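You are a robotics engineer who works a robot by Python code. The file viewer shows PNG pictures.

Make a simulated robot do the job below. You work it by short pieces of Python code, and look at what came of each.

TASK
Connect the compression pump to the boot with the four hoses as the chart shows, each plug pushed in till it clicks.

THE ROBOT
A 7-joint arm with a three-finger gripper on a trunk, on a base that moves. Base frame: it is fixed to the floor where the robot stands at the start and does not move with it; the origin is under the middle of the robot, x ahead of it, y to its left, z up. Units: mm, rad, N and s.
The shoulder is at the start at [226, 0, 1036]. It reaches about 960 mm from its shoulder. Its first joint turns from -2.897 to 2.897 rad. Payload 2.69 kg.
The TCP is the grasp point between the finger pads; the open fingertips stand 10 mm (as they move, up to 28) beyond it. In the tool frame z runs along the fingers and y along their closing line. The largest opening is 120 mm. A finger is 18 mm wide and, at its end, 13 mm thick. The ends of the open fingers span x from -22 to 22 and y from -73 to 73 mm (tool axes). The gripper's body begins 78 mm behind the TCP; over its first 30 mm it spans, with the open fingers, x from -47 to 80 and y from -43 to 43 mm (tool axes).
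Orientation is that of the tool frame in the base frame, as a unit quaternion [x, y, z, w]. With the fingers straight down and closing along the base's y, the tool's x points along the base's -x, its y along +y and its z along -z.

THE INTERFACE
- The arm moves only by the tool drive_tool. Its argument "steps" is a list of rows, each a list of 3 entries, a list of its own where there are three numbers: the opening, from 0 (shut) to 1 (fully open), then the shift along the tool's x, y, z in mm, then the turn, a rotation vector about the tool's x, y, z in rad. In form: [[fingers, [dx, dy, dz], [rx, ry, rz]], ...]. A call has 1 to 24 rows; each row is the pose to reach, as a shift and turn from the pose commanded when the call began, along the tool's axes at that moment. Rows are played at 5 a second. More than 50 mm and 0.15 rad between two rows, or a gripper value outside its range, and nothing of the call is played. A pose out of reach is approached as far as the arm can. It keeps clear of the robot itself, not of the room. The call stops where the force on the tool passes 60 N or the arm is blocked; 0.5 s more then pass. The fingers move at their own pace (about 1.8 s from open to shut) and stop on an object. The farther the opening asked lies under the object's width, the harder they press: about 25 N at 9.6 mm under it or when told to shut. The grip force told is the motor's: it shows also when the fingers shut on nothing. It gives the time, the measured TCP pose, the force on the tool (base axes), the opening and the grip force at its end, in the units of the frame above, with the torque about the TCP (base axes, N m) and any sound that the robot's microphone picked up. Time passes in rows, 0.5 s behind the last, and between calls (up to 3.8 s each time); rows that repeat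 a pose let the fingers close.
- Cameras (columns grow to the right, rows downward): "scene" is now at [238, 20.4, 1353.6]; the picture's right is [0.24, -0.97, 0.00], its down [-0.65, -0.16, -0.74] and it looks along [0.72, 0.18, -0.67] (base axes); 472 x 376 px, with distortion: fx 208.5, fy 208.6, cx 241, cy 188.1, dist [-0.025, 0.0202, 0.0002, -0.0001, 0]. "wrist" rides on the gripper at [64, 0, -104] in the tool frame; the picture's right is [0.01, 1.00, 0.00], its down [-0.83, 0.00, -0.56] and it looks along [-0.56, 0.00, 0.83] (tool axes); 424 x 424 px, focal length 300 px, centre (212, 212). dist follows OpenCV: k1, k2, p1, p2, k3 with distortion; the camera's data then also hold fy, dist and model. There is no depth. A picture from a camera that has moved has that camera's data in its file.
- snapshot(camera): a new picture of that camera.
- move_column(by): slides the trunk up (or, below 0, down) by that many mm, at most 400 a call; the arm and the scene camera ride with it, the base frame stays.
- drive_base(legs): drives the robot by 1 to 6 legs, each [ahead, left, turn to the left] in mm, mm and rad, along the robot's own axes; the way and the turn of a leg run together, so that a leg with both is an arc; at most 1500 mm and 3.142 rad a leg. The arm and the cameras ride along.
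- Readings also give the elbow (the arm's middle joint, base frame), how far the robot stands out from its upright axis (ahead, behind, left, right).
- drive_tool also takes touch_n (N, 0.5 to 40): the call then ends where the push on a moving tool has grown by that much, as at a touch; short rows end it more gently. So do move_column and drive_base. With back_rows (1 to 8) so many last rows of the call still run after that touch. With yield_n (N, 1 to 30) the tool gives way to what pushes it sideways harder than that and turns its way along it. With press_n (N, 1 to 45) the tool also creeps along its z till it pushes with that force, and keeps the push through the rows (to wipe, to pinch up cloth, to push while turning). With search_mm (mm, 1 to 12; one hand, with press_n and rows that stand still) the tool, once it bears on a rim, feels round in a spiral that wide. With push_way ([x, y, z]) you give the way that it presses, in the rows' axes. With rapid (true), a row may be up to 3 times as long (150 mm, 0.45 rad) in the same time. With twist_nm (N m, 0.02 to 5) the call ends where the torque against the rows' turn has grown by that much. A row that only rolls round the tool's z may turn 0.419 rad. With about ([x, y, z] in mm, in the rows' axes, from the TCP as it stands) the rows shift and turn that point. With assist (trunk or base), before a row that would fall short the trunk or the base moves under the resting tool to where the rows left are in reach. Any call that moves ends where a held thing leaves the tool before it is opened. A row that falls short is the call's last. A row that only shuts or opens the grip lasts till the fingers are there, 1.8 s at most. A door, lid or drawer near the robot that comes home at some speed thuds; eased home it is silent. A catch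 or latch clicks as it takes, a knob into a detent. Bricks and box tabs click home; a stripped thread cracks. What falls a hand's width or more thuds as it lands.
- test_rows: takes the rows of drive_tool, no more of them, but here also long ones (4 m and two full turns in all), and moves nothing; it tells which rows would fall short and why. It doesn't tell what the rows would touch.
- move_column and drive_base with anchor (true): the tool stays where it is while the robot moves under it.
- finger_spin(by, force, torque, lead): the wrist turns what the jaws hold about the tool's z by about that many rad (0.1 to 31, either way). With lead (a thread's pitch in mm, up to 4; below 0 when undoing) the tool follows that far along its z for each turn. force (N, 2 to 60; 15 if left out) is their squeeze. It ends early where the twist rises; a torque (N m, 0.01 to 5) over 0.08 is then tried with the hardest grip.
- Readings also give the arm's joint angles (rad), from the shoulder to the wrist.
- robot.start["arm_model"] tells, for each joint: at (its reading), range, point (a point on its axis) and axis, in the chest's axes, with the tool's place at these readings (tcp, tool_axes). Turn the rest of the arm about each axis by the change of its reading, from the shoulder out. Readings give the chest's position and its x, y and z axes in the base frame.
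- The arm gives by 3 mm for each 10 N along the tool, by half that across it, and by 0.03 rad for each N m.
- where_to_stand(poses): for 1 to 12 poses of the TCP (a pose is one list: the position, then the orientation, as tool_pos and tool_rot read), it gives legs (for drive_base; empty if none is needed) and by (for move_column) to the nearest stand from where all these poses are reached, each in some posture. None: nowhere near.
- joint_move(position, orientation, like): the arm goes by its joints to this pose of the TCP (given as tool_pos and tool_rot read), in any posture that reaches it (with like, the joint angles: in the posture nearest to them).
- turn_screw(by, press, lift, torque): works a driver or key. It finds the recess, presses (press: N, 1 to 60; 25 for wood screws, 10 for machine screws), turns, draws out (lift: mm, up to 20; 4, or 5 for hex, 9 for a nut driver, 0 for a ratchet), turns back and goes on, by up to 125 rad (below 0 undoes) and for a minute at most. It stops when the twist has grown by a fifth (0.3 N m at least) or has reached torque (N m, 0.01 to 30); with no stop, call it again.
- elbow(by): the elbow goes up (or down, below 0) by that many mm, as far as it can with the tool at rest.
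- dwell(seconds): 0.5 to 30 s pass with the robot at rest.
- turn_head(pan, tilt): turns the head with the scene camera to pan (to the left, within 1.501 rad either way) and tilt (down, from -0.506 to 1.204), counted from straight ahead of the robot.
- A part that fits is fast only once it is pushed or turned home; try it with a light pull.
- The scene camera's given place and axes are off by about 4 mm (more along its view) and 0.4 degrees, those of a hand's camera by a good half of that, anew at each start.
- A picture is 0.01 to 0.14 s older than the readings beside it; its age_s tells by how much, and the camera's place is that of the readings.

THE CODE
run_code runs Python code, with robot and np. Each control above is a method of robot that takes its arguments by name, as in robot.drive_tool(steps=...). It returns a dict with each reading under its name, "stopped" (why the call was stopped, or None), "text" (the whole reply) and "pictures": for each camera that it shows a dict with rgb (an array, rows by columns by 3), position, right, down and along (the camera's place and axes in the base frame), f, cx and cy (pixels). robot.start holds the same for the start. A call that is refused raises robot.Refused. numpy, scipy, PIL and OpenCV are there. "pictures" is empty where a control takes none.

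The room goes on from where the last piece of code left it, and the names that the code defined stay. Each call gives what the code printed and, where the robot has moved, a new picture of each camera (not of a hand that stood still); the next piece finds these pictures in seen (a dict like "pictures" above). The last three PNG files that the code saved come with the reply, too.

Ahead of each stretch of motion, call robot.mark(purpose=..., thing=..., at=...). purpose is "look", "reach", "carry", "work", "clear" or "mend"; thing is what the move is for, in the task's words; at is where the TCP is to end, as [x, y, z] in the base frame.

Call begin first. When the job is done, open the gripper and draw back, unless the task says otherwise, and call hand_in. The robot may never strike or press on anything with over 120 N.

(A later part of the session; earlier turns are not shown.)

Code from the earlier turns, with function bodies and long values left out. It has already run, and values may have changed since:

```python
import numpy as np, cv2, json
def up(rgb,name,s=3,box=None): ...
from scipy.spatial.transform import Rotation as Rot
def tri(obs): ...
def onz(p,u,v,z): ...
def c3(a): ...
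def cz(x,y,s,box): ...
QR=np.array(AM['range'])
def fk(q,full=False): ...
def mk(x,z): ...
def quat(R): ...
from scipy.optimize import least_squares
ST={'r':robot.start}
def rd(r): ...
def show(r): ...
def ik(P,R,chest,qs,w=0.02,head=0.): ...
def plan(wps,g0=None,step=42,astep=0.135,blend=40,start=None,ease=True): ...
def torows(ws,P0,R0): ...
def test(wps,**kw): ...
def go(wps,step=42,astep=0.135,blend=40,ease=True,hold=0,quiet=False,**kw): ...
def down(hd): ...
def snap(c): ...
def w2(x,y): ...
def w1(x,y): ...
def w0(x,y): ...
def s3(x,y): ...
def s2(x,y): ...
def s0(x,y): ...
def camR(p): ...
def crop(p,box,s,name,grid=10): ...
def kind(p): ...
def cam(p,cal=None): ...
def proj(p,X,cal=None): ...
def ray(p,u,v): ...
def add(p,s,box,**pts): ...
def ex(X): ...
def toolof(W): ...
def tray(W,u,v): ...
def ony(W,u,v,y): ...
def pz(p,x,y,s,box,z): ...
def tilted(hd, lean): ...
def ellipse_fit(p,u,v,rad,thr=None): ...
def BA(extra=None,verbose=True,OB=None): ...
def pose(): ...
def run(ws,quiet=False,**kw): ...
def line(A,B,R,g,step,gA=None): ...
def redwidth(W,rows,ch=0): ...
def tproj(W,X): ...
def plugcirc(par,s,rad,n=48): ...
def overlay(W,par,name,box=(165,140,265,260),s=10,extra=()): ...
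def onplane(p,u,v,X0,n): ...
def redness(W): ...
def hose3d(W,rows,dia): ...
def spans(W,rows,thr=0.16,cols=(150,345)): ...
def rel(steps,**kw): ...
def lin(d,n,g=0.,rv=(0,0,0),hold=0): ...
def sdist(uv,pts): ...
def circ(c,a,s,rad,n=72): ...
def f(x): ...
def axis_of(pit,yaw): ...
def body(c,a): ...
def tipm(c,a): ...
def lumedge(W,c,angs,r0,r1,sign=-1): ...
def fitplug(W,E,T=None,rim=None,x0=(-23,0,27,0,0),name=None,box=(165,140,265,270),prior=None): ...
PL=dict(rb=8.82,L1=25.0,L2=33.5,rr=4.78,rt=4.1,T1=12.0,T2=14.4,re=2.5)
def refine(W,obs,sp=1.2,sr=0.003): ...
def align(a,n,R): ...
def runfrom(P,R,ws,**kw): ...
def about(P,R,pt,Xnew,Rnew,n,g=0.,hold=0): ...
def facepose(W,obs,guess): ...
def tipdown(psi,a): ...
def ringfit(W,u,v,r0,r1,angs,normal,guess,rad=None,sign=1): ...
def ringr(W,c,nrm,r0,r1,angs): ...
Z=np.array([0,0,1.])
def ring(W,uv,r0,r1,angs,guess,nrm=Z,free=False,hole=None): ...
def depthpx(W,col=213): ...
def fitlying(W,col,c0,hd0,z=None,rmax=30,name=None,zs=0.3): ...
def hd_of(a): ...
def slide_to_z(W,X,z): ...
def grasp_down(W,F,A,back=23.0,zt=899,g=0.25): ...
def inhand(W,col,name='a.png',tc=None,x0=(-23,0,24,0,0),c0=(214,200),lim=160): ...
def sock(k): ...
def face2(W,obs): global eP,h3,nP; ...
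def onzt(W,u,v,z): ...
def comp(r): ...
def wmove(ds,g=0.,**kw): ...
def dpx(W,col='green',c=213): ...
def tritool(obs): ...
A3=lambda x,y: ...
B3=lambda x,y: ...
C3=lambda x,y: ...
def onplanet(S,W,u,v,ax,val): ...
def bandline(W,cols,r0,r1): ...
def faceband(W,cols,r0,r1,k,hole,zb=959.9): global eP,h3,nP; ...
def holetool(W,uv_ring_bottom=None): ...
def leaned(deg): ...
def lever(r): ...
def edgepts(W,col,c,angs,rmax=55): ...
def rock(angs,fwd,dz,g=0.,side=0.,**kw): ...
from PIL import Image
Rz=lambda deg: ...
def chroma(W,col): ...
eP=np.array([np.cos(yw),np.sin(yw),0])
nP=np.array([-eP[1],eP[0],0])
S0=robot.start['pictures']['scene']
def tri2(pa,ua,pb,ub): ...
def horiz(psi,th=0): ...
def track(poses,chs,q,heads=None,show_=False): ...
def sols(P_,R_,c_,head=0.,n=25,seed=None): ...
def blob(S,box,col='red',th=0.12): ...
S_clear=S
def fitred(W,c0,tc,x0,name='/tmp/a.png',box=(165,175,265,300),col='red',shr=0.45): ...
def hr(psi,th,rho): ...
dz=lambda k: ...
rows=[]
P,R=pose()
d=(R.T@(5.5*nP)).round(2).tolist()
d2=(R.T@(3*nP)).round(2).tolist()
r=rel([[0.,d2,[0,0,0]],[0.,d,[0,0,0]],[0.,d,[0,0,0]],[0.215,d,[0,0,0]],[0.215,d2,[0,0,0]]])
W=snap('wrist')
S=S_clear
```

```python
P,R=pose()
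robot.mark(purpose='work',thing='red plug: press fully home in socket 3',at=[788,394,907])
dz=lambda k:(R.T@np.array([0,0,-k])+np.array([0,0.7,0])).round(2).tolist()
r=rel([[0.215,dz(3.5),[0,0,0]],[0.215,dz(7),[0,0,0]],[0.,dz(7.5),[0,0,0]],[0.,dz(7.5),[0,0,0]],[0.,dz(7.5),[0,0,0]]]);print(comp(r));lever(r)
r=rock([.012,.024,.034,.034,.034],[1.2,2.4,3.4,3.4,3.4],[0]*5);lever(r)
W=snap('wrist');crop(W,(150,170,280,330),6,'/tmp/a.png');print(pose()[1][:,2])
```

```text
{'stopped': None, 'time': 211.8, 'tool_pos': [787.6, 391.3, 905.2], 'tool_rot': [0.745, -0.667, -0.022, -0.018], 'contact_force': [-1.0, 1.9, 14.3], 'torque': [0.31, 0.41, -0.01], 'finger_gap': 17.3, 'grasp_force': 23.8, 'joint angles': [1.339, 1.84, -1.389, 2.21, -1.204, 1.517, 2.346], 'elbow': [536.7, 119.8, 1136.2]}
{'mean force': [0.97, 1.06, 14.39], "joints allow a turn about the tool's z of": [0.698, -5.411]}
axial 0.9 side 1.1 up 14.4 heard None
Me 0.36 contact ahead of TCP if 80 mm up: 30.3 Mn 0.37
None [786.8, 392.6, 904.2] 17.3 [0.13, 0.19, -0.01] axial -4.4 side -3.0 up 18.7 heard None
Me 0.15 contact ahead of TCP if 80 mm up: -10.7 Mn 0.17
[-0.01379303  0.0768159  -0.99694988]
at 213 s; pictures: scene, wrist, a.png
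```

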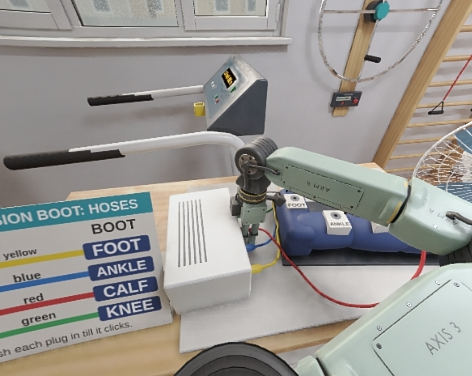

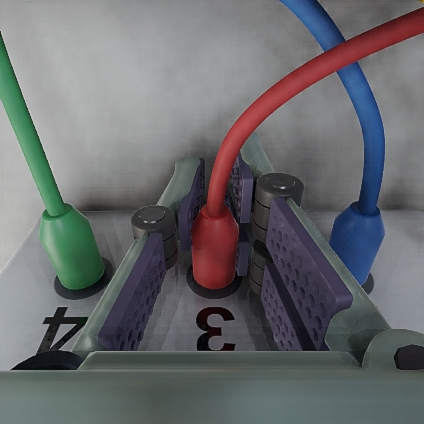

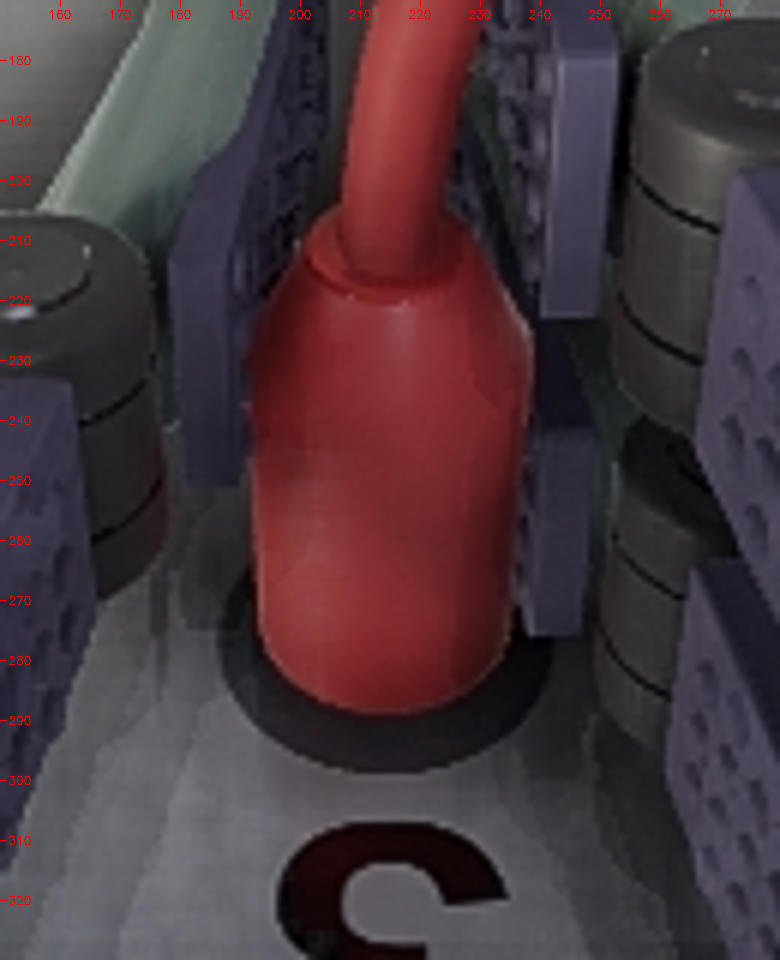

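```python
P,R=pose()
robot.mark(purpose='clear',thing='red plug in socket 3',at=[830,370,1040])
d=(R.T@(-1.8*nP+2*Z)).round(2).tolist()
r=rel([[0.,d,[0,0,0]],[0.215,d,[0,0,0]]])
W=snap('wrist');crop(W,(150,170,280,330),6,'/tmp/a.png')
P,R=pose()
r=go([(P+[0,-3,30],R,0.215),(P+[2,-8,75],down(-80),0.22),(np.array([835,368,1045.]),down(-20),0.25)],step=34,blend=18)
W=snap('wrist')
assert not r['stopped']
robot.mark(purpose='reach',thing='yellow hose, plug for the boot',at=[1080,0,935])
r=rd(robot.drive_base(legs=[[22,-385,0]]));show(r);print(r['robot x, y, heading'],r['chest position'])
S=snap('scene');Image.fromarray(S['rgb']).resize((944,752),Image.LANCZOS).save('/tmp/s.png')
```

```text
{'stopped': None, 'time': 213.6, 'tool_pos': [788.1, 394.5, 905.1], 'tool_rot': [0.745, -0.665, -0.031, -0.03], 'contact_force': [-1.0, 0.5, 13.2], 'torque': [0.23, 0.07, 0.02], 'finger_gap': 25.7, 'grasp_force': 0.1, 'joint angles': [1.347, 1.824, -1.386, 2.21, -1.196, 1.504, 2.335], 'elbow': [535.7, 120.3, 1130.4]}
{"joints allow a turn about the tool's z of": [0.698, -5.411]}
{'stopped': None, 'time': 216.8, 'tool_pos': [833.8, 367.2, 1039.9], 'tool_rot': [0.985, -0.173, 0.0, 0.004], 'contact_force': [-1.2, -1.2, -0.1], 'torque': [0.0, -0.03, 0.01], 'finger_gap': 30.2, 'grasp_force': 0.0, 'joint angles': [1.201, 1.883, -1.145, 1.885, -1.131, 1.862, 1.159], 'elbow': [577.6, 144.1, 1161.7]}
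{"joints allow a turn about the tool's z of": [1.047, -4.189]}
{'stopped': None, 'time': 220.1, 'tool_pos': [855.2, -12.8, 1039.6], 'tool_rot': [0.985, -0.174, 0.001, 0.003], 'contact_force': [0.5, -0.1, 0.6], 'torque': [0.04, 0.02, -0.03], 'finger_gap': 30.2, 'grasp_force': 0.0, 'joint angles': [1.203, 1.881, -1.145, 1.885, -1.131, 1.861, 1.159], 'elbow': [600.7, -236.2, 1163.2]}
[218.9, 69.6, -0.009] [347.3, 71.0, 1035.1]
at 220 s; pictures: scene, wrist, a.png, s.png
```

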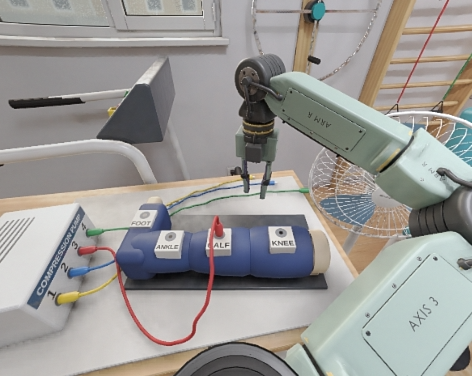

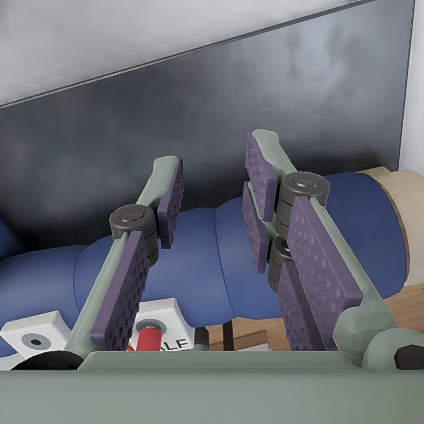

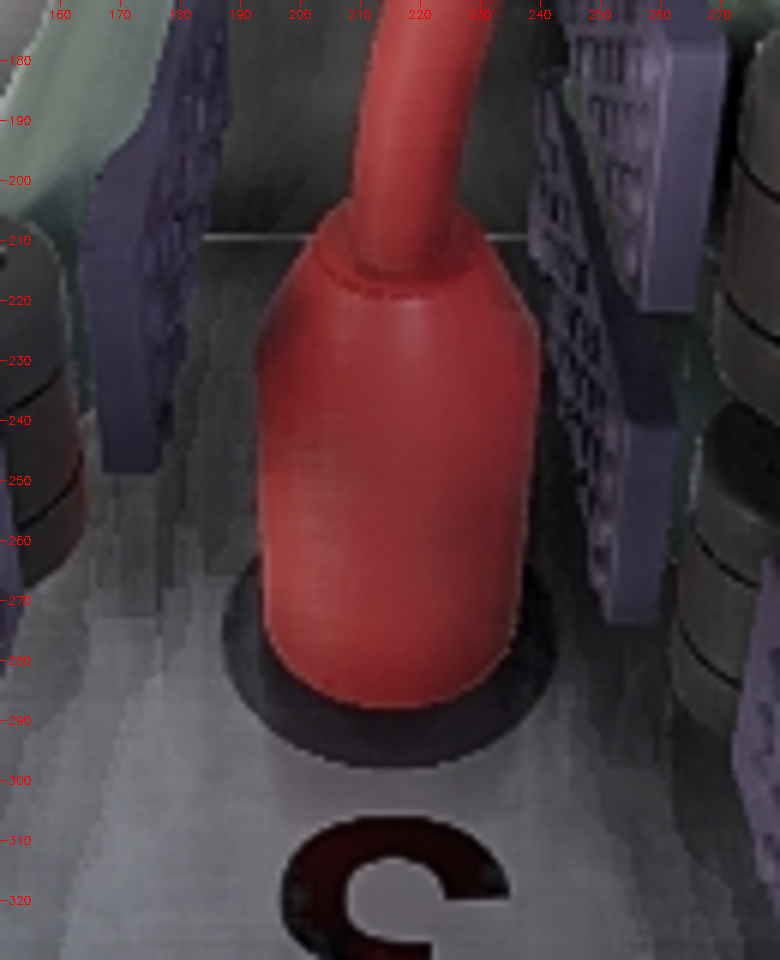

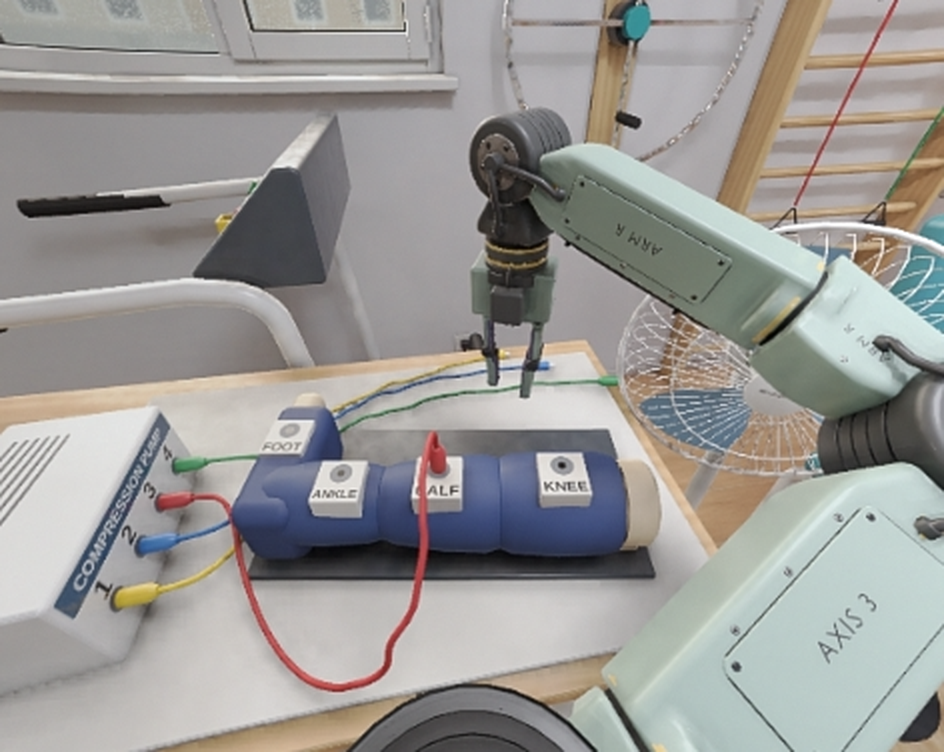

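```python
S=snap('scene');S_r=S
crop(S,(200,160,330,215),8,'/tmp/a.png')
crop(S,(300,100,472,250),6,'/tmp/b.png')
crop(S0,(340,80,472,230),6.5,'/tmp/c.png')
```

```text
at 220 s; pictures: a.png, b.png, c.png
```

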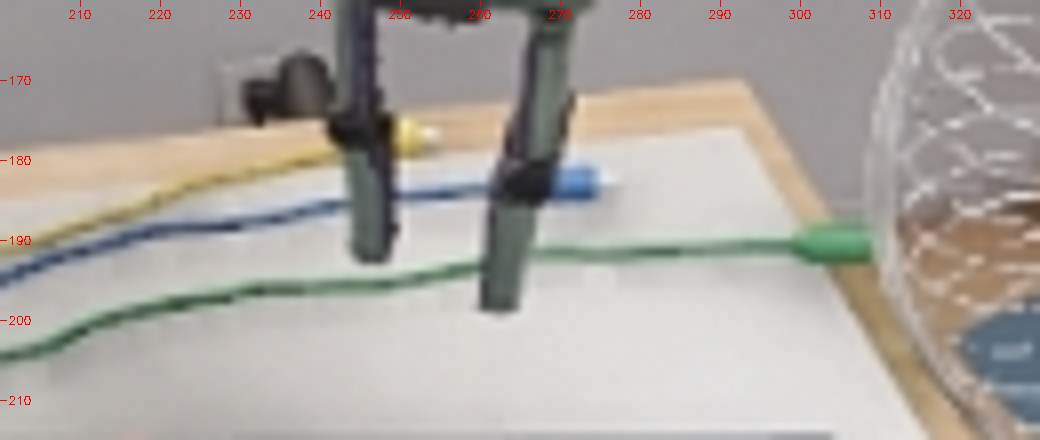

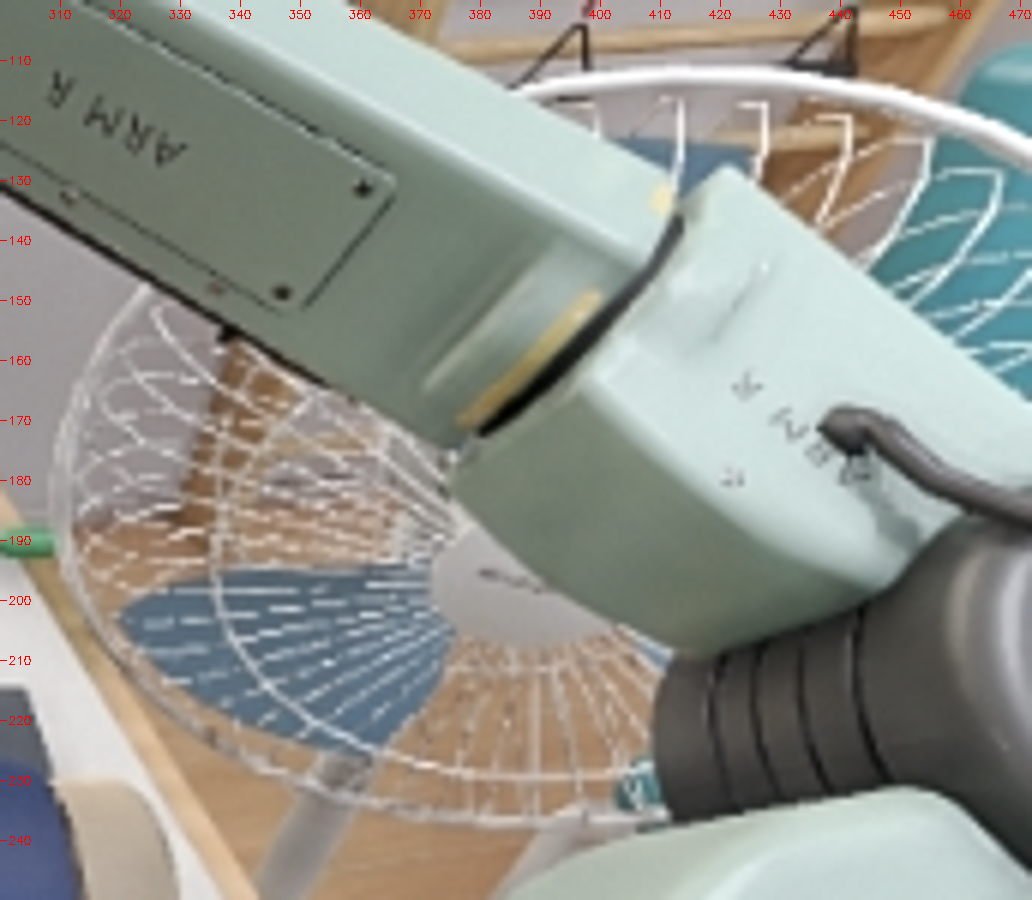

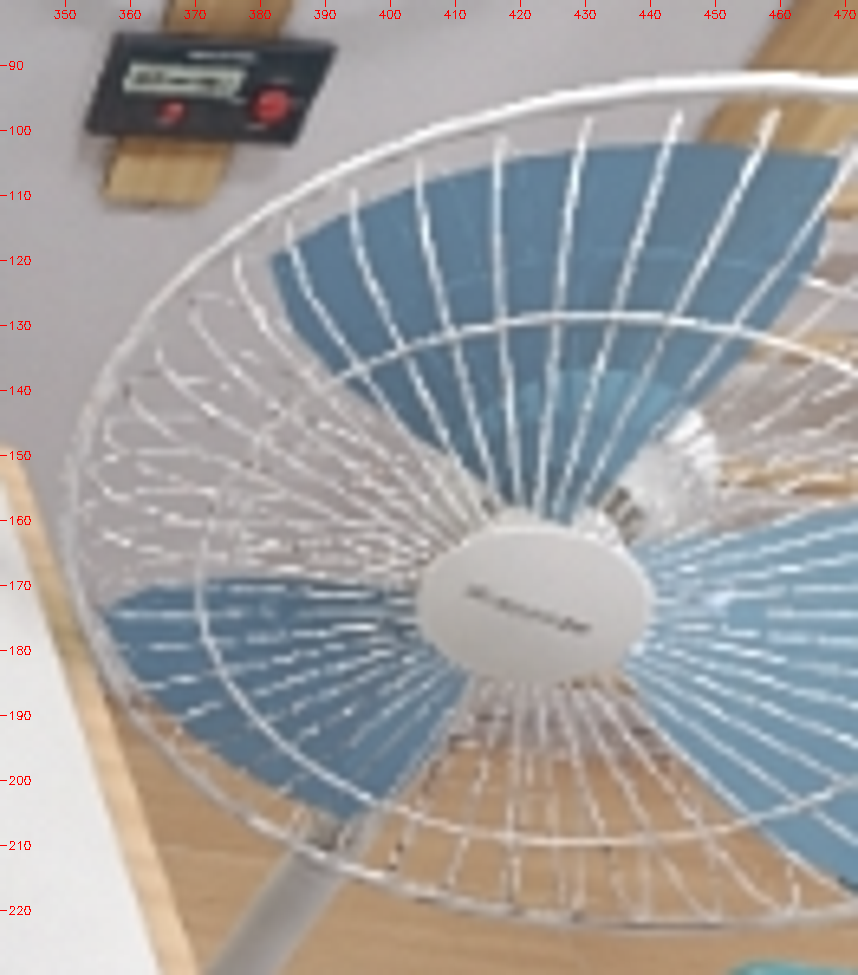

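```python
b6=lambda x,y:(300+x/6,100+y/6);c6=lambda x,y:(340+x/6.5,80+y/6.5);k6=lambda x,y:(350+x/6,60+y/6)
rimobs=[(S_r,[b6(*p) for p in ((560,86),(700,74),(850,88),(1000,143),(130,305),(75,410),(60,510),(85,610),(160,710),(300,785),(480,820),(600,822))]),
 (S0,[c6(*p) for p in ((780,80),(600,92),(400,150),(250,225),(130,335),(72,470),(80,620),(160,750),(300,855),(500,912),(700,925))]),
 (S_clear,[k6(*p) for p in ((700,120),(560,148),(400,215),(260,310),(175,425),(152,530),(450,738),(600,722))])]
def fanres(x):
    n=np.array([np.cos(x[3])*np.cos(x[4]),np.sin(x[3])*np.cos(x[4]),np.sin(x[4])]);Cc=circ(x[:3],n,0,x[5],240)
    return np.concatenate([sdist(proj(p,Cc),np.array(o)) for p,o in rimobs])
s=least_squares(fanres,[850,-420,980,2.6,0,215],x_scale=[10,10,10,.05,.05,10]);x=s.x;print(x.round(2),np.std(s.fun).round(2))
FANn=np.array([np.cos(x[3])*np.cos(x[4]),np.sin(x[3])*np.cos(x[4]),np.sin(x[4])]);FANc=x[:3];FANr=x[5]
Cc=circ(FANc,FANn,0,FANr,240);print('rim nearest +y',Cc[np.argmax(Cc[:,1])].round(),'normal',FANn.round(2))
print('hub',tri2(S0,c6(533,605),S_clear,k6(562,508)))
for n_,uvs in (('yellow',((252.8,176.8),(242,178.7),(225,183))),('blue',((274.5,182.6),(262,183.5),(250,184.3))),('green',((309,190.3),(299.5,190.3),(280,191.3)))): print(n_,[onz(S,*uv,877 if i==0 else 874) for i,uv in enumerate(uvs)])
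print('table corner',onz(S,293.3,170,861),onz(S,310,198,861),'mat',onz(S,292.5,176,869),onz(S,315,212,869))
print('sockets',onz(S,144.5,215.3,983),onz(S,170.5,236.3,992),onz(S,281.3,232.5,1004))
```

```text
[ 865.12 -387.81  985.88    2.7     0.02  205.73] 0.47
rim nearest +y [ 953. -202.  984.] normal [-0.9   0.43  0.02]
hub (array([ 825.5, -370. ,  986.2]), np.float64(2.7))
yellow [array([1094.1,  -47.3,  877. ]), array([1090.4,   -5.4,  874. ]), array([1070.8,   60.2,  874. ])]
blue [array([1050.5, -122.1,  877. ]), array([1053.7,  -76. ,  874. ]), array([1053.6,  -31.1,  874. ])]
green [array([ 994.9, -234.1,  877. ]), array([1001.7, -202.2,  874. ]), array([1003.6, -131.6,  874. ])]
table corner [1144.3 -224.4  861. ] [ 972.1 -233.   861. ] mat [1093.8 -204.7  869. ] [ 898.1 -220.9  869. ]
sockets [828.1 260.6 983. ] [751.2 184.7 992. ] [ 727.9  -50.2 1004. ]
at 220 s; pictures: none, as the robot has not moved
```

```python
yA=np.array([np.cos(np.radians(-82)),np.sin(np.radians(-82)),0]);yF=np.array([1093,-46,877.])
G=yF-23.5*yA;G[2]=936
Rg=down(hd_of(yA))
wps=[(np.array([1030,-20,1000.]),down(70),0.25),(G,Rg,0.25)]
test(wps,blend=40)
robot.mark(purpose='reach',thing='yellow hose, plug for the boot',at=G.round().tolist())
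r=go(wps,step=34,blend=40,hold=2)
W=snap('wrist');uv=proj(W,yF-16*yA);print(uv)
Image.fromarray(W['rgb']).resize((848,848),Image.LANCZOS).save('/tmp/w.png')
```

```text
17 rows; every row is in reach
{'stopped': None, 'time': 224.9, 'tool_pos': [1090.2, -23.1, 936.6], 'tool_rot': [0.657, 0.754, 0.0, -0.002], 'contact_force': [-0.4, 0.2, 0.6], 'torque': [0.04, 0.04, -0.01], 'finger_gap': 30.2, 'grasp_force': 0.1, 'joint angles': [0.649, 1.751, -1.47, 1.007, -1.466, 1.754, -1.342], 'elbow': [748.5, -117.6, 1099.8]}
{'mean force': [0.11, -0.01, -0.13], "joints allow a turn about the tool's z of": [4.363, -1.571]}
[215.10176733 163.35549504]
at 225 s; pictures: scene, wrist, w.png
```

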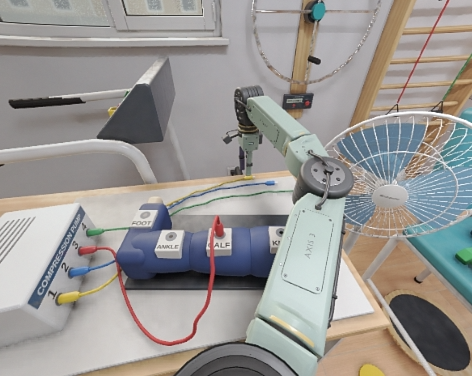

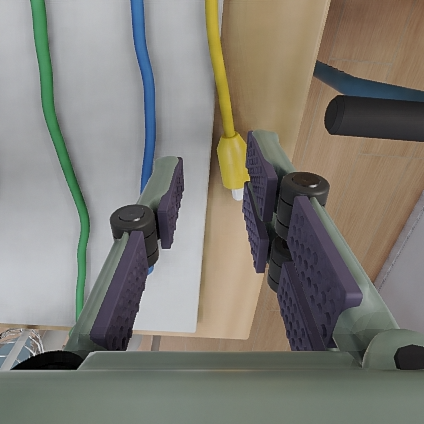

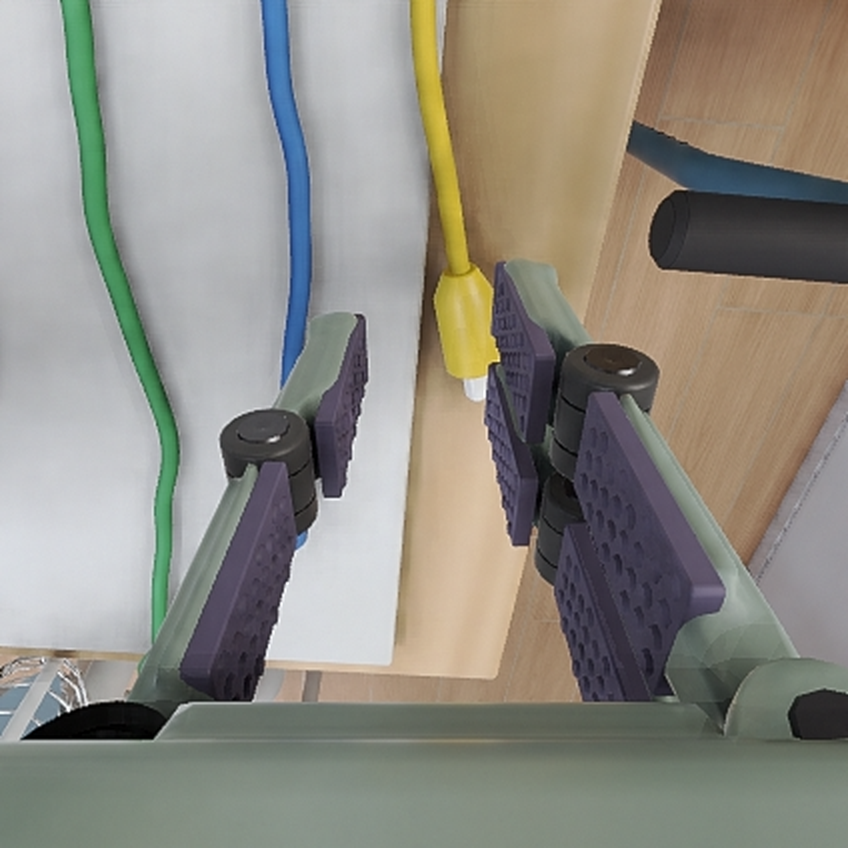

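```python
W=snap('wrist');P,R=toolof(W)
crop(W,(180,100,270,220),8,'/tmp/a.png')
for z in (869.5,):
    print('rear',onz(W,229,135,z),'front',onz(W,236.3,183,z),'tip',onz(W,238.3,197,z))
print('mat edge',[onz(W,u,v,869) for u,v in ((219.5,60),(214,130),(209.5,180),(205.5,230),(197,330))])
print('table edge',[onz(W,u,v,861) for u,v in ((330,0),(299,140),(249,338))])
print('blue hose',[onz(W,u,v,873) for u,v in ((137,0),(150,100),(146,180))],'blue plug',onz(W,149,272,877))
print('green',[onz(W,u,v,873) for u,v in ((38,0),(48,100),(84,215),(80,310))])
```

```text
rear [1096.7  -14.6  869.5] front [1106.9  -45.1  869.5] tip [1110.2  -55.1  869.5]
mat edge [array([1085. ,   23.5,  869. ]), array([1087.6,  -13. ,  869. ]), array([1089.6,  -45.7,  869. ]), array([1092.3,  -85.7,  869. ]), array([1099.8, -201.8,  869. ])]
table edge [array([1134.7,   56.4,  861. ]), array([1141.1,  -14.3,  861. ]), array([1153.5, -218.6,  861. ])]
blue hose [array([1043.7,   42.8,  873. ]), array([1050.9,   -0.5,  873. ]), array([1049.9,  -49.3,  873. ])] blue plug [1054.7 -125.1  877. ]
green [array([998.9,  36.3, 873. ]), array([996.6,  -8.4, 873. ]), array([1009.1,  -82. ,  873. ]), array([ 996.9, -183. ,  873. ])]
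at 225 s; pictures: a.png
```

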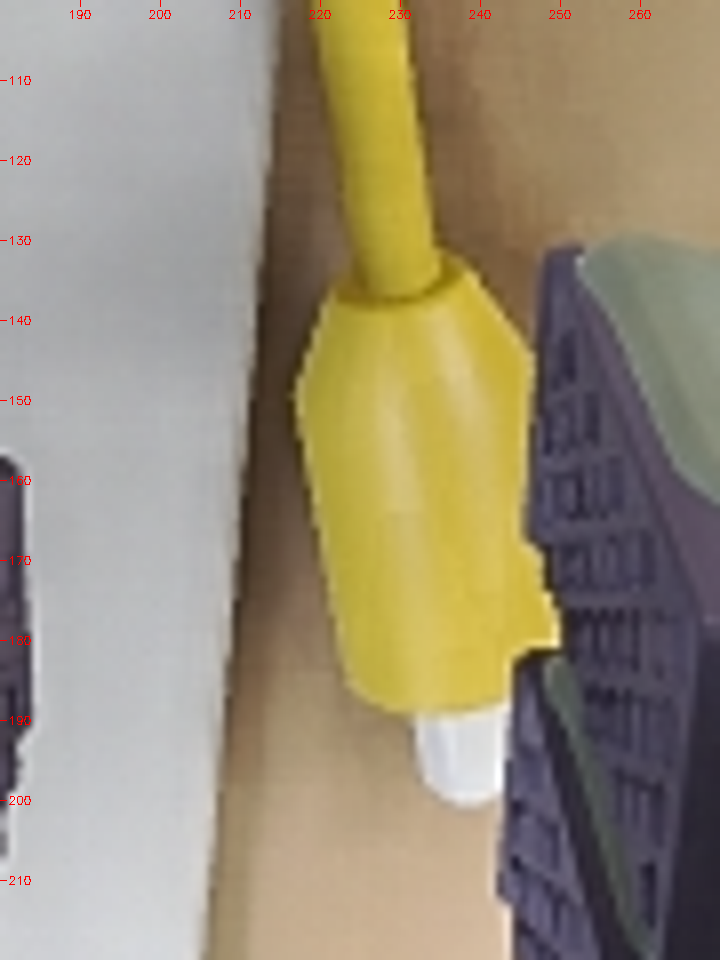

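```python
P,R=toolof(W);Rg=down(98)
G1=np.array([1102,-21,903.]);G2=np.array([1114.6,-19.3,902.5])
ws=line(P,G1+[0,0,12],Rg,0.25,9)+line(G1+[0,0,12],G1,Rg,0.25,5)+line(G1,G2,Rg,0.19,4,gA=0.25)+line(G2,G2-[0,0,15],Rg,0.19,1.5)
print(len(ws))
robot.mark(purpose='reach',thing='yellow hose, plug for the boot',at=[1115,-19,892])
r=runfrom(P,R,ws,touch_n=3.5)
W=snap('wrist');crop(W,(150,130,280,290),6,'/tmp/a.png')
```

```text
20
{'stopped': None, 'time': 229.5, 'tool_pos': [1117.5, -17.4, 888.4], 'tool_rot': [0.656, 0.755, -0.002, 0.001], 'contact_force': [1.2, 0.1, 2.6], 'torque': [0.04, -0.11, -0.03], 'finger_gap': 23.2, 'grasp_force': 0.3, 'joint angles': [0.567, 1.689, -1.52, 0.881, -1.517, 1.686, -1.396], 'elbow': [768.7, -93.3, 1081.4]}
{"joints allow a turn about the tool's z of": [4.363, -1.571]}
at 230 s; pictures: scene, wrist, a.png
```

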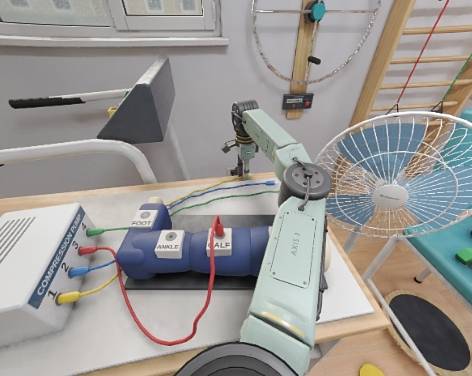

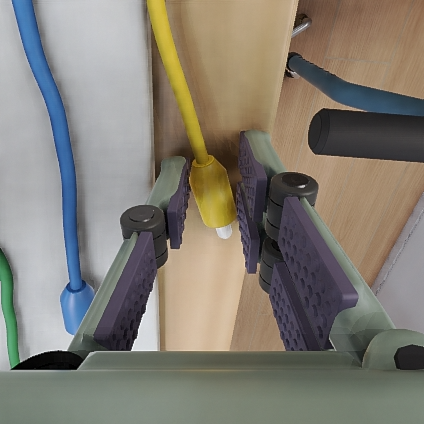

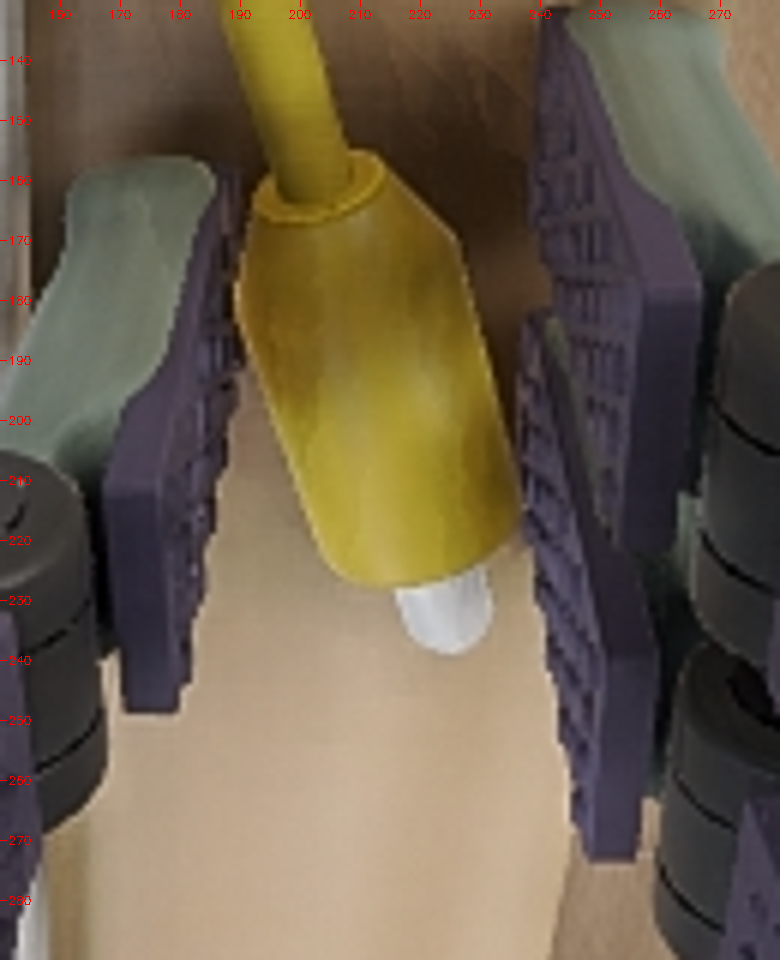

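```python
r=rel([[0.19,[2.5,0,-0.6],[0,0,0]],[0.19,[4.8,0,-0.6],[0,0,0]],[0.19,[4.8,0,0.2],[0,0,0]]]+[[0,[4.8,0,0.8],[0,0,0]]]*3)
W=snap('wrist');crop(W,(150,130,280,290),6,'/tmp/a.png')
```

```text
{'stopped': None, 'time': 231.3, 'tool_pos': [1113.9, -12.8, 888.7], 'tool_rot': [0.656, 0.755, -0.001, 0.002], 'contact_force': [-0.1, 0.6, 3.4], 'torque': [0.05, -0.02, -0.01], 'finger_gap': 17.6, 'grasp_force': 24.7, 'joint angles': [0.571, 1.689, -1.518, 0.902, -1.515, 1.684, -1.381], 'elbow': [766.3, -94.3, 1080.0]}
{'mean force': [-0.71, -0.71, 3.28], "joints allow a turn about the tool's z of": [4.363, -1.571]}
at 231 s; pictures: scene, wrist, a.png
```

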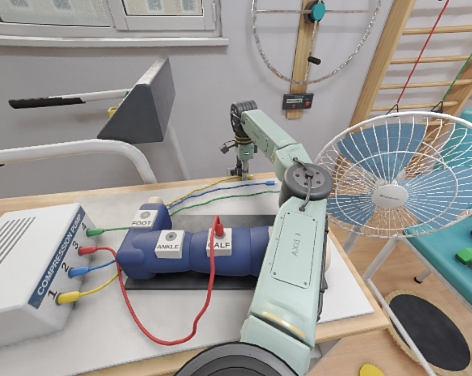

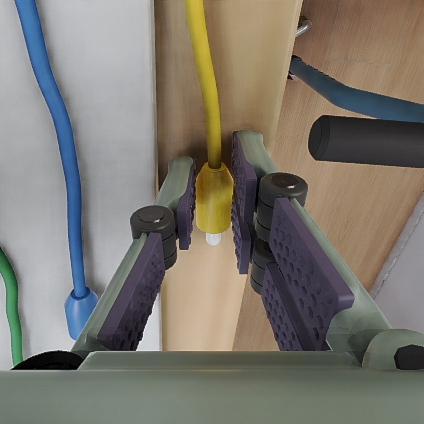

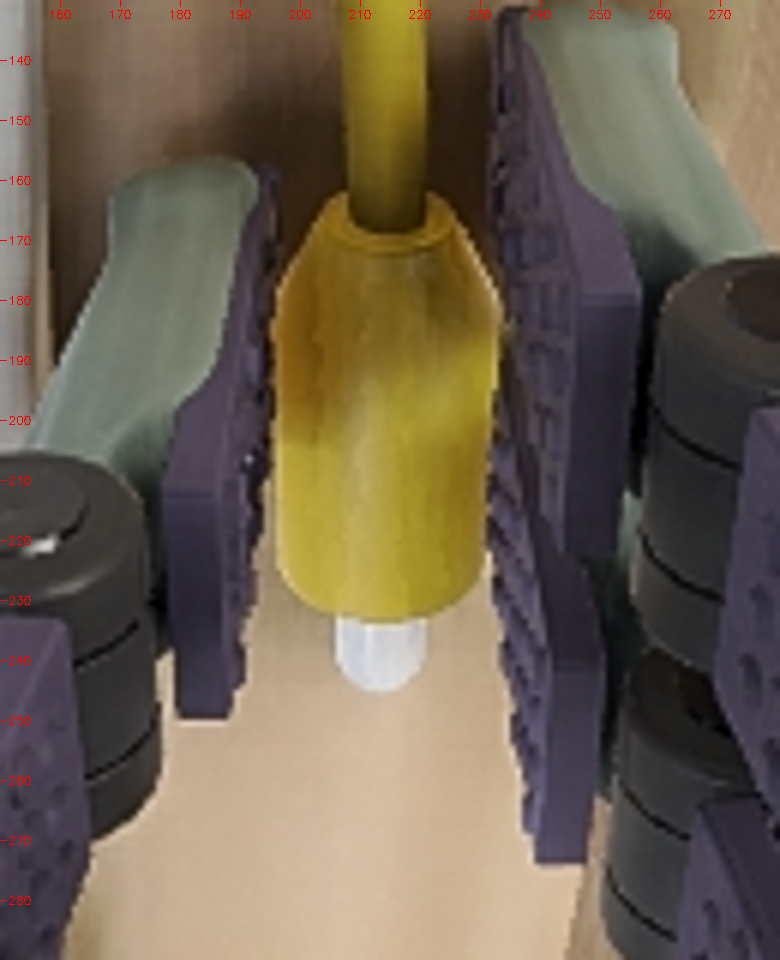

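```python
print(PL)
def feats(W,c,a):
    P,R=toolof(W);pj=lambda X: proj(W,P+X@R.T)
    rim=pj(circ(c,a,-PL['L2'],PL['rr'],200));B=pj(body(c,a));Tt=pj(tipm(c,a))
    return np.array([rim[:,1].min(),rim[:,1].max(),B[:,1].max(),Tt[:,1].max(),B[:,0].max()-B[:,0].min()])
W=snap('wrist')
print('level',feats(W,np.array([-24.2,0,22.6]),axis_of(0,0)).round(1))
for pit in (4,8,12):
    a_=axis_of(np.radians(pit),0);print(pit,feats(W,np.array([-12,0,22.6])+12*a_,a_).round(1))
crop(W,(185,155,245,255),11,'/tmp/a.png')
```

```text
{'rb': 8.82, 'L1': 25.0, 'L2': 33.5, 'rr': 4.78, 'rt': 4.1, 'T1': 12.0, 'T2': 14.4, 're': 2.5}
level [160.1 168.9 234.3 248.3  37.4]
4 [160.5 170.8 233.9 245.9  37.6]
8 [161.5 173.3 233.6 243.7  37.8]
12 [162.7 176.  233.2 241.3  38. ]
at 231 s; pictures: a.png
```

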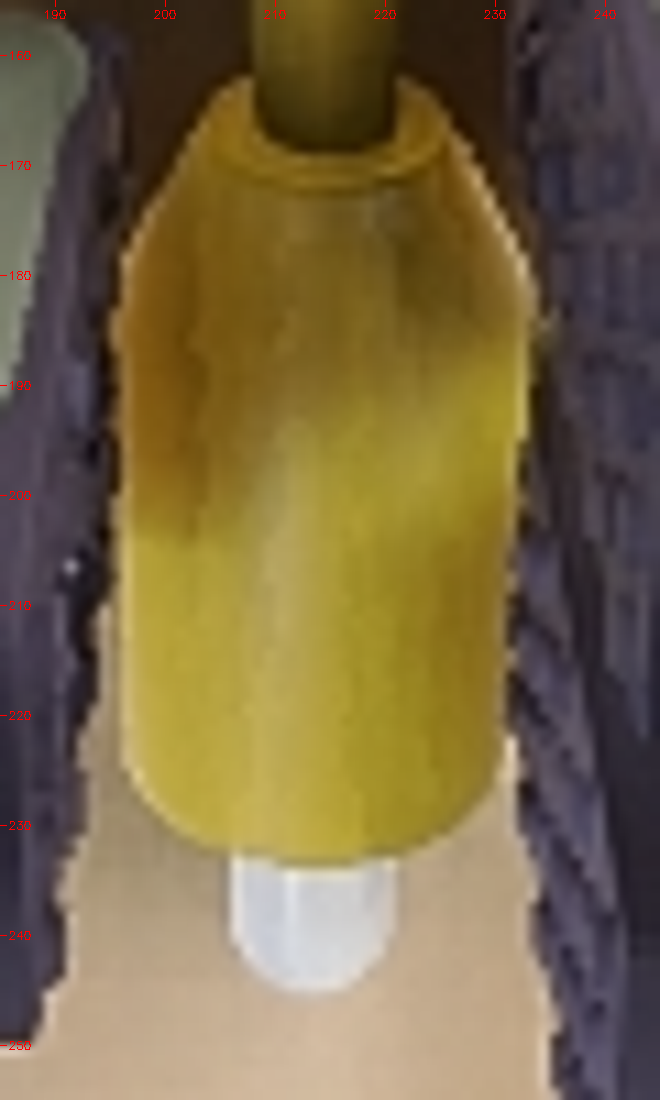

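```python
a=axis_of(np.radians(5.3),0)
for x_ in (-23,-23.5,-24): print(x_,feats(W,np.array([x_,0,22.6]),a).round(1))
c=np.array([-23.4,-0.1,22.6]);TIP=c+14.4*a;print(TIP)
def segd(A,B,X):
    X=np.atleast_2d(X);d=B-A;t=np.clip((X-A)@d/(d@d),0,1);return np.linalg.norm(X-A-t[:,None]*d,axis=1).min()
FANP=np.vstack([circ(FANc,FANn,s_,rad,48) for s_,rad in ((0,208),(30,190),(-30,190),(42,140),(-42,140),(48,70))])
REDP=np.array([[741,78,1015],[741,78,1035],[730,79,1062],[715,80,1072],[690,82,1060],[670,85,1030],[650,92,985],[630,100,940]],float)
LEGP=np.vstack([[[728+13*(y+50)/128+rr*np.cos(t),y,935+rr*np.sin(t)] for t in np.linspace(0,np.pi,9)] for y,rr in ((-170,52),(-140,62),(-100,65),(-50,66),(0,62),(50,60),(100,56),(150,50),(200,50))]+[[[728+dx,-50+dy,1004] for dx in (-28,28) for dy in (-28,28)]])
def clear(q_,c_):
    p,Rt,pts,_=fk(q_,True);pts=pts+c_;p=p+c_;sh,el,wr=pts[1],pts[3],pts[5]
    segs={'up':(sh,el,62),'fore':(el,wr,52),'hand':(wr,p-95*Rt[:,2],48)}
    return {n_:min((round(segd(A,B,X)-rr),k) for k,(A,B,rr) in segs.items()) for n_,X in (('fan',FANP),('red',REDP),('leg',LEGP))}
def check(wps,every=2,**kw):
    r=ST['r'];c_=np.array(r['chest position']);ws=plan(wps,**kw);test(wps,**kw)
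    o=track([(w[0],w[1]) for w in ws],[c_]*len(ws),np.array(r['joint angles']))
    for w,x in list(zip(ws,o))[::every]+[(ws[-1],o[-1])]: print('  ',w[0].round(),x[0].round(2),round(x[1],1),x[3].round(),clear(x[0],c_))
FOOT=np.array([827.3,260.3,983.])
Rf=tipdown(112,a);H=FOOT+25*Z-Rf@TIP;print(H,Rf[:,2].round(2))
P,R=pose()
wps=[(P+[-8,3,60],R,0),(np.array([965,50,1065.]),horiz(105,50),0),(np.array([H[0]+12,H[1]-30,1068.]),Rf,0),(H,Rf,0)]
check(wps,blend=35,step=36)
```

```text
-23 [159.8 170.7 233.7 245.2  38.1]
-23.5 [160.8 171.8 234.5 245.9  38. ]
-24 [161.9 172.8 235.3 246.6  37.9]
[-37.73843565  -0.1         23.93013646]
[ 835.01293066  241.47677344 1047.78753321] [-0.37  0.92 -0.09]
15 rows; every row is in reach
   [1112.  -13.  908.] [ 0.58  1.72 -1.5   0.9  -1.5   1.71 -1.38] 0.0 [ 763.  -95. 1089.] {'fan': (109, 'fore'), 'red': (59, 'up'), 'leg': (14, 'up')}
   [1082.   -0.  968.] [ 0.65  1.77 -1.4   0.97 -1.38  1.8  -1.35] 0.0 [ 748. -114. 1111.] {'fan': (110, 'fore'), 'red': (74, 'up'), 'leg': (30, 'up')}
   [1030.   22. 1011.] [ 0.77  1.73 -1.25  1.12 -1.18  1.85 -1.28] 0.0 [ 723. -152. 1103.] {'fan': (91, 'fore'), 'red': (94, 'up'), 'leg': (34, 'up')}
   [ 978.   45. 1054.] [ 0.87  1.67 -1.11  1.25 -0.97  1.86 -1.18] 0.0 [ 702. -181. 1084.] {'fan': (77, 'fore'), 'red': (107, 'up'), 'leg': (28, 'up')}
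   [ 935.   91. 1066.] [ 0.91  1.54 -1.05  1.42 -0.79  1.77 -1.06] 0.0 [ 691. -196. 1041.] {'fan': (67, 'fore'), 'red': (110, 'up'), 'leg': (-1, 'up')}
   [ 895.  145. 1067.] [ 0.93  1.37 -1.03  1.6  -0.68  1.6  -0.98] 0.0 [ 685. -196.  982.] {'fan': (72, 'fore'), 'red': (107, 'up'), 'leg': (-43, 'up')}
   [ 856.  200. 1067.] [ 0.92  1.19 -1.04  1.78 -0.61  1.41 -0.95] 0.0 [ 678. -181.  916.] {'fan': (97, 'fore'), 'red': (103, 'up'), 'leg': (-50, 'up')}
   [ 835.  241. 1048.] [ 0.9   1.11 -1.09  1.89 -0.65  1.3  -0.95] 0.0 [ 676. -168.  888.] {'fan': (126, 'fore'), 'red': (97, 'up'), 'leg': (-40, 'fore')}
   [ 835.  241. 1048.] [ 0.9   1.11 -1.09  1.89 -0.65  1.3  -0.95] 0.0 [ 676. -168.  888.] {'fan': (126, 'fore'), 'red': (97, 'up'), 'leg': (-40, 'fore')}
at 231 s; pictures: scene, wrist
```

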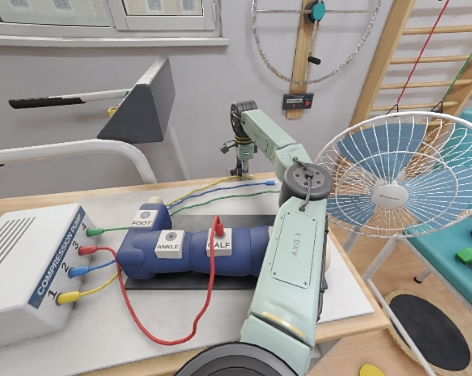

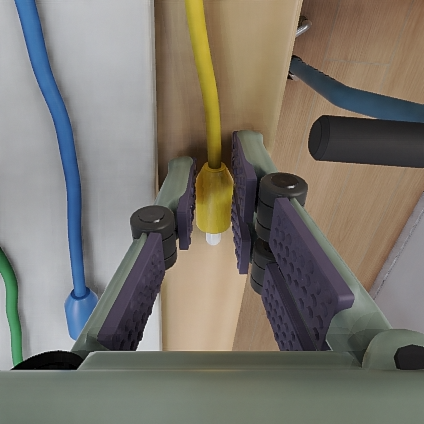

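```python
def ikel(P_,R_,c_,qs,zel):
    Pl=np.array(P_)-c_
    def f(q_):
        p,Rt,pts,_=fk(q_,True);return np.r_[(p-Pl)/10,Rot.from_matrix(Rt@R_.T).as_rotvec()*30,(pts[3][2]+c_[2]-zel)/100,0.005*(q_-qs)]
    s=least_squares(f,np.clip(qs,QR[:,0]+.02,QR[:,1]-.02),bounds=(QR[:,0]+.01,QR[:,1]-.01));p,Rt,pts,_=fk(s.x,True)
    return s.x,np.linalg.norm(p-Pl),pts[3]+c_
r=ST['r'];ch=np.array(r['chest position']);qn=np.array(r['joint angles'])
ANKLE=np.array([750.3,185,992.]);KNEE=np.array([728,-50,1004.])
for nm,X,psis in (('FOOT',FOOT,(100,112,125)),('ANKLE',ANKLE,(125,135,142)),('KNEE',KNEE,(30,45,60,75))):
  for psi in psis:
    Rf=tipdown(psi,a if nm=='FOOT' else axis_of(0.001,0));H=X-14*Z-Rf@TIP
    for zel in (1130,1190):
        q_,e,el=ikel(H,Rf,ch,np.array([0.9,1.8,-1.8,1.9,-1,1.3,-0.9]),zel);print(nm,psi,q_.round(2),round(e,1),el.round(),clear(q_,ch))
```

```text
FOOT 100 [ 1.15  1.86 -1.76  2.07  0.3   0.88 -1.88] 0.0 [ 621. -232. 1130.] {'fan': (140, 'fore'), 'red': (69, 'hand'), 'leg': (15, 'fore')}
FOOT 100 [ 1.09  2.05 -1.9   2.07  0.55  0.97 -2.1 ] 0.0 [ 626. -203. 1190.] {'fan': (148, 'fore'), 'red': (69, 'hand'), 'leg': (31, 'hand')}
FOOT 112 [ 1.01  1.86 -1.8   1.89  0.25  1.13 -1.86] 0.0 [ 661. -205. 1130.] {'fan': (124, 'fore'), 'red': (100, 'hand'), 'leg': (33, 'fore')}
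FOOT 112 [ 0.94  2.06 -1.97  1.89  0.48  1.2  -2.07] 0.0 [ 665. -173. 1190.] {'fan': (139, 'fore'), 'red': (100, 'hand'), 'leg': (51, 'hand')}
FOOT 125 [ 0.84  1.87 -1.85  1.7   0.23  1.39 -1.87] 0.0 [ 703. -166. 1130.] {'fan': (123, 'fore'), 'red': (107, 'up'), 'leg': (49, 'fore')}
FOOT 125 [ 0.75  2.06 -2.07  1.7   0.45  1.46 -2.07] 0.0 [ 704. -130. 1190.] {'fan': (148, 'fore'), 'red': (105, 'up'), 'leg': (70, 'hand')}
ANKLE 125 [ 1.14  1.86 -1.83  1.95  0.23  1.45 -1.91] 0.0 [ 623. -231. 1130.] {'fan': (106, 'fore'), 'red': (30, 'hand'), 'leg': (8, 'hand')}
ANKLE 125 [ 1.06  2.06 -2.    1.95  0.39  1.52 -2.11] 0.0 [ 632. -198. 1190.] {'fan': (113, 'fore'), 'red': (30, 'hand'), 'leg': (8, 'hand')}
ANKLE 135 [ 1.01  1.87 -1.86  1.84  0.21  1.61 -1.91] 0.0 [ 660. -205. 1130.] {'fan': (109, 'fore'), 'red': (48, 'hand'), 'leg': (18, 'hand')}
ANKLE 135 [ 0.92  2.06 -2.05  1.84  0.36  1.66 -2.12] 0.0 [ 667. -170. 1190.] {'fan': (122, 'fore'), 'red': (48, 'hand'), 'leg': (18, 'hand')}
ANKLE 142 [ 0.92  1.87 -1.88  1.77  0.2   1.71 -1.92] 0.0 [ 684. -185. 1130.] {'fan': (114, 'fore'), 'red': (60, 'hand'), 'leg': (27, 'hand')}
ANKLE 142 [ 0.83  2.07 -2.09  1.77  0.34  1.77 -2.13] 0.0 [ 689. -148. 1190.] {'fan': (134, 'fore'), 'red': (60, 'hand'), 'leg': (27, 'hand')}
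KNEE 30 [ 2.6   1.85 -1.68  2.56  0.45  0.68 -2.05] 12.1 [ 168. -140. 1130.] {'fan': (237, 'hand'), 'red': (147, 'up'), 'leg': (21, 'hand')}
KNEE 30 [ 2.57  2.04 -1.75  2.56  0.68  0.78 -2.29] 12.1 [ 193. -135. 1190.] {'fan': (237, 'hand'), 'red': (147, 'up'), 'leg': (21, 'hand')}
KNEE 45 [ 2.45  1.85 -1.7   2.42  0.35  0.88 -1.96] 0.0 [ 202. -179. 1130.] {'fan': (219, 'hand'), 'red': (147, 'up'), 'leg': (10, 'hand')}
KNEE 45 [ 2.41  2.04 -1.79  2.42  0.55  0.96 -2.17] 0.0 [ 227. -172. 1190.] {'fan': (219, 'hand'), 'red': (147, 'up'), 'leg': (10, 'hand')}
KNEE 60 [ 2.25  1.86 -1.73  2.24  0.28  1.12 -1.9 ] 0.0 [ 255. -222. 1130.] {'fan': (187, 'hand'), 'red': (147, 'up'), 'leg': (-2, 'hand')}
KNEE 60 [ 2.21  2.04 -1.84  2.24  0.45  1.19 -2.1 ] 0.0 [ 281. -211. 1190.] {'fan': (187, 'hand'), 'red': (147, 'up'), 'leg': (-2, 'hand')}
KNEE 75 [ 2.05  1.86 -1.77  2.07  0.24  1.35 -1.88] 0.0 [ 317. -254. 1130.] {'fan': (125, 'fore'), 'red': (147, 'up'), 'leg': (-5, 'hand')}
KNEE 75 [ 1.99  2.05 -1.91  2.07  0.39  1.42 -2.07] 0.0 [ 343. -240. 1190.] {'fan': (125, 'fore'), 'red': (147, 'up'), 'leg': (-5, 'hand')}
at 231 s; pictures: none, as the robot has not moved
```

```python
def trace(qa,qb,c_,n=8):
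    for t in np.linspace(0,1,n+1):
        q_=qa+(qb-qa)*t;p,Rt,pts,_=fk(q_,True);print('  ',(p+c_).round(),'z',Rt[:,2].round(2),'x',Rt[:,0].round(2),'el',(pts[3]+c_).round(),clear(q_,c_))
P,R=pose()
L=np.array([1050,10,1000.]);RLf=horiz(100,78)
ws=plan([(P+[-5,2,45],R,0),(L,RLf,0)],blend=25,step=34)
o=track([(w[0],w[1]) for w in ws],[ch]*len(ws),qn);qa=o[-1][0];print(qa.round(2),o[-1][3].round(),clear(qa,ch))
Rf=tipdown(117,a);H=FOOT+30*Z-Rf@TIP;print(H)
qb,e,el=ikel(H,Rf,ch,np.array([0.9,2.0,-1.9,1.8,0.4,1.3,-2.]),1185);print(qb.round(2),el)
trace(qa,qb,ch)
```

```text
[ 0.73  1.78 -1.32  1.09 -1.29  1.83 -1.29] [ 730. -138. 1116.] {'fan': (106, 'fore'), 'red': (89, 'up'), 'leg': (39, 'up')}
[ 836.62413292  242.2206277  1052.78753321]
[ 0.94  2.03 -1.85  1.81  0.41  1.29 -1.91] [ 667.45671277 -173.20970818 1185.00009913]
   [1050.   10. 1000.] z [-0.04  0.2  -0.98] x [-0.17  0.96  0.21] el [ 730. -138. 1116.] {'fan': (106, 'fore'), 'red': (89, 'up'), 'leg': (39, 'up')}
   [1024.   56. 1000.] z [-0.1   0.31 -0.94] x [-0.31  0.89  0.33] el [ 723. -144. 1125.] {'fan': (113, 'fore'), 'red': (93, 'up'), 'leg': (47, 'up')}
   [ 992.   97. 1000.] z [-0.2   0.42 -0.89] x [-0.41  0.79  0.46] el [ 716. -149. 1134.] {'fan': (119, 'fore'), 'red': (98, 'up'), 'leg': (56, 'up')}
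   [ 956.  134. 1003.] z [-0.3   0.51 -0.8 ] x [-0.45  0.67  0.59] el [ 709. -154. 1143.] {'fan': (125, 'fore'), 'red': (103, 'up'), 'leg': (65, 'up')}
   [ 920.  165. 1009.] z [-0.39  0.6  -0.7 ] x [-0.44  0.54  0.72] el [ 701. -158. 1151.] {'fan': (129, 'fore'), 'red': (107, 'up'), 'leg': (73, 'up')}
   [ 888.  191. 1018.] z [-0.47  0.68 -0.56] x [-0.38  0.41  0.83] el [ 693. -163. 1160.] {'fan': (133, 'fore'), 'red': (112, 'up'), 'leg': (82, 'up')}
   [ 861.  213. 1029.] z [-0.51  0.76 -0.41] x [-0.29  0.29  0.91] el [ 685. -166. 1168.] {'fan': (137, 'fore'), 'red': (116, 'up'), 'leg': (90, 'up')}
   [ 844.  230. 1042.] z [-0.51  0.82 -0.25] x [-0.17  0.18  0.97] el [ 676. -170. 1177.] {'fan': (140, 'fore'), 'red': (120, 'up'), 'leg': (94, 'fore')}
   [ 837.  242. 1053.] z [-0.45  0.89 -0.09] x [-0.04  0.08  1.  ] el [ 667. -173. 1185.] {'fan': (143, 'fore'), 'red': (114, 'hand'), 'leg': (83, 'fore')}
at 231 s; pictures: none, as the robot has not moved
```

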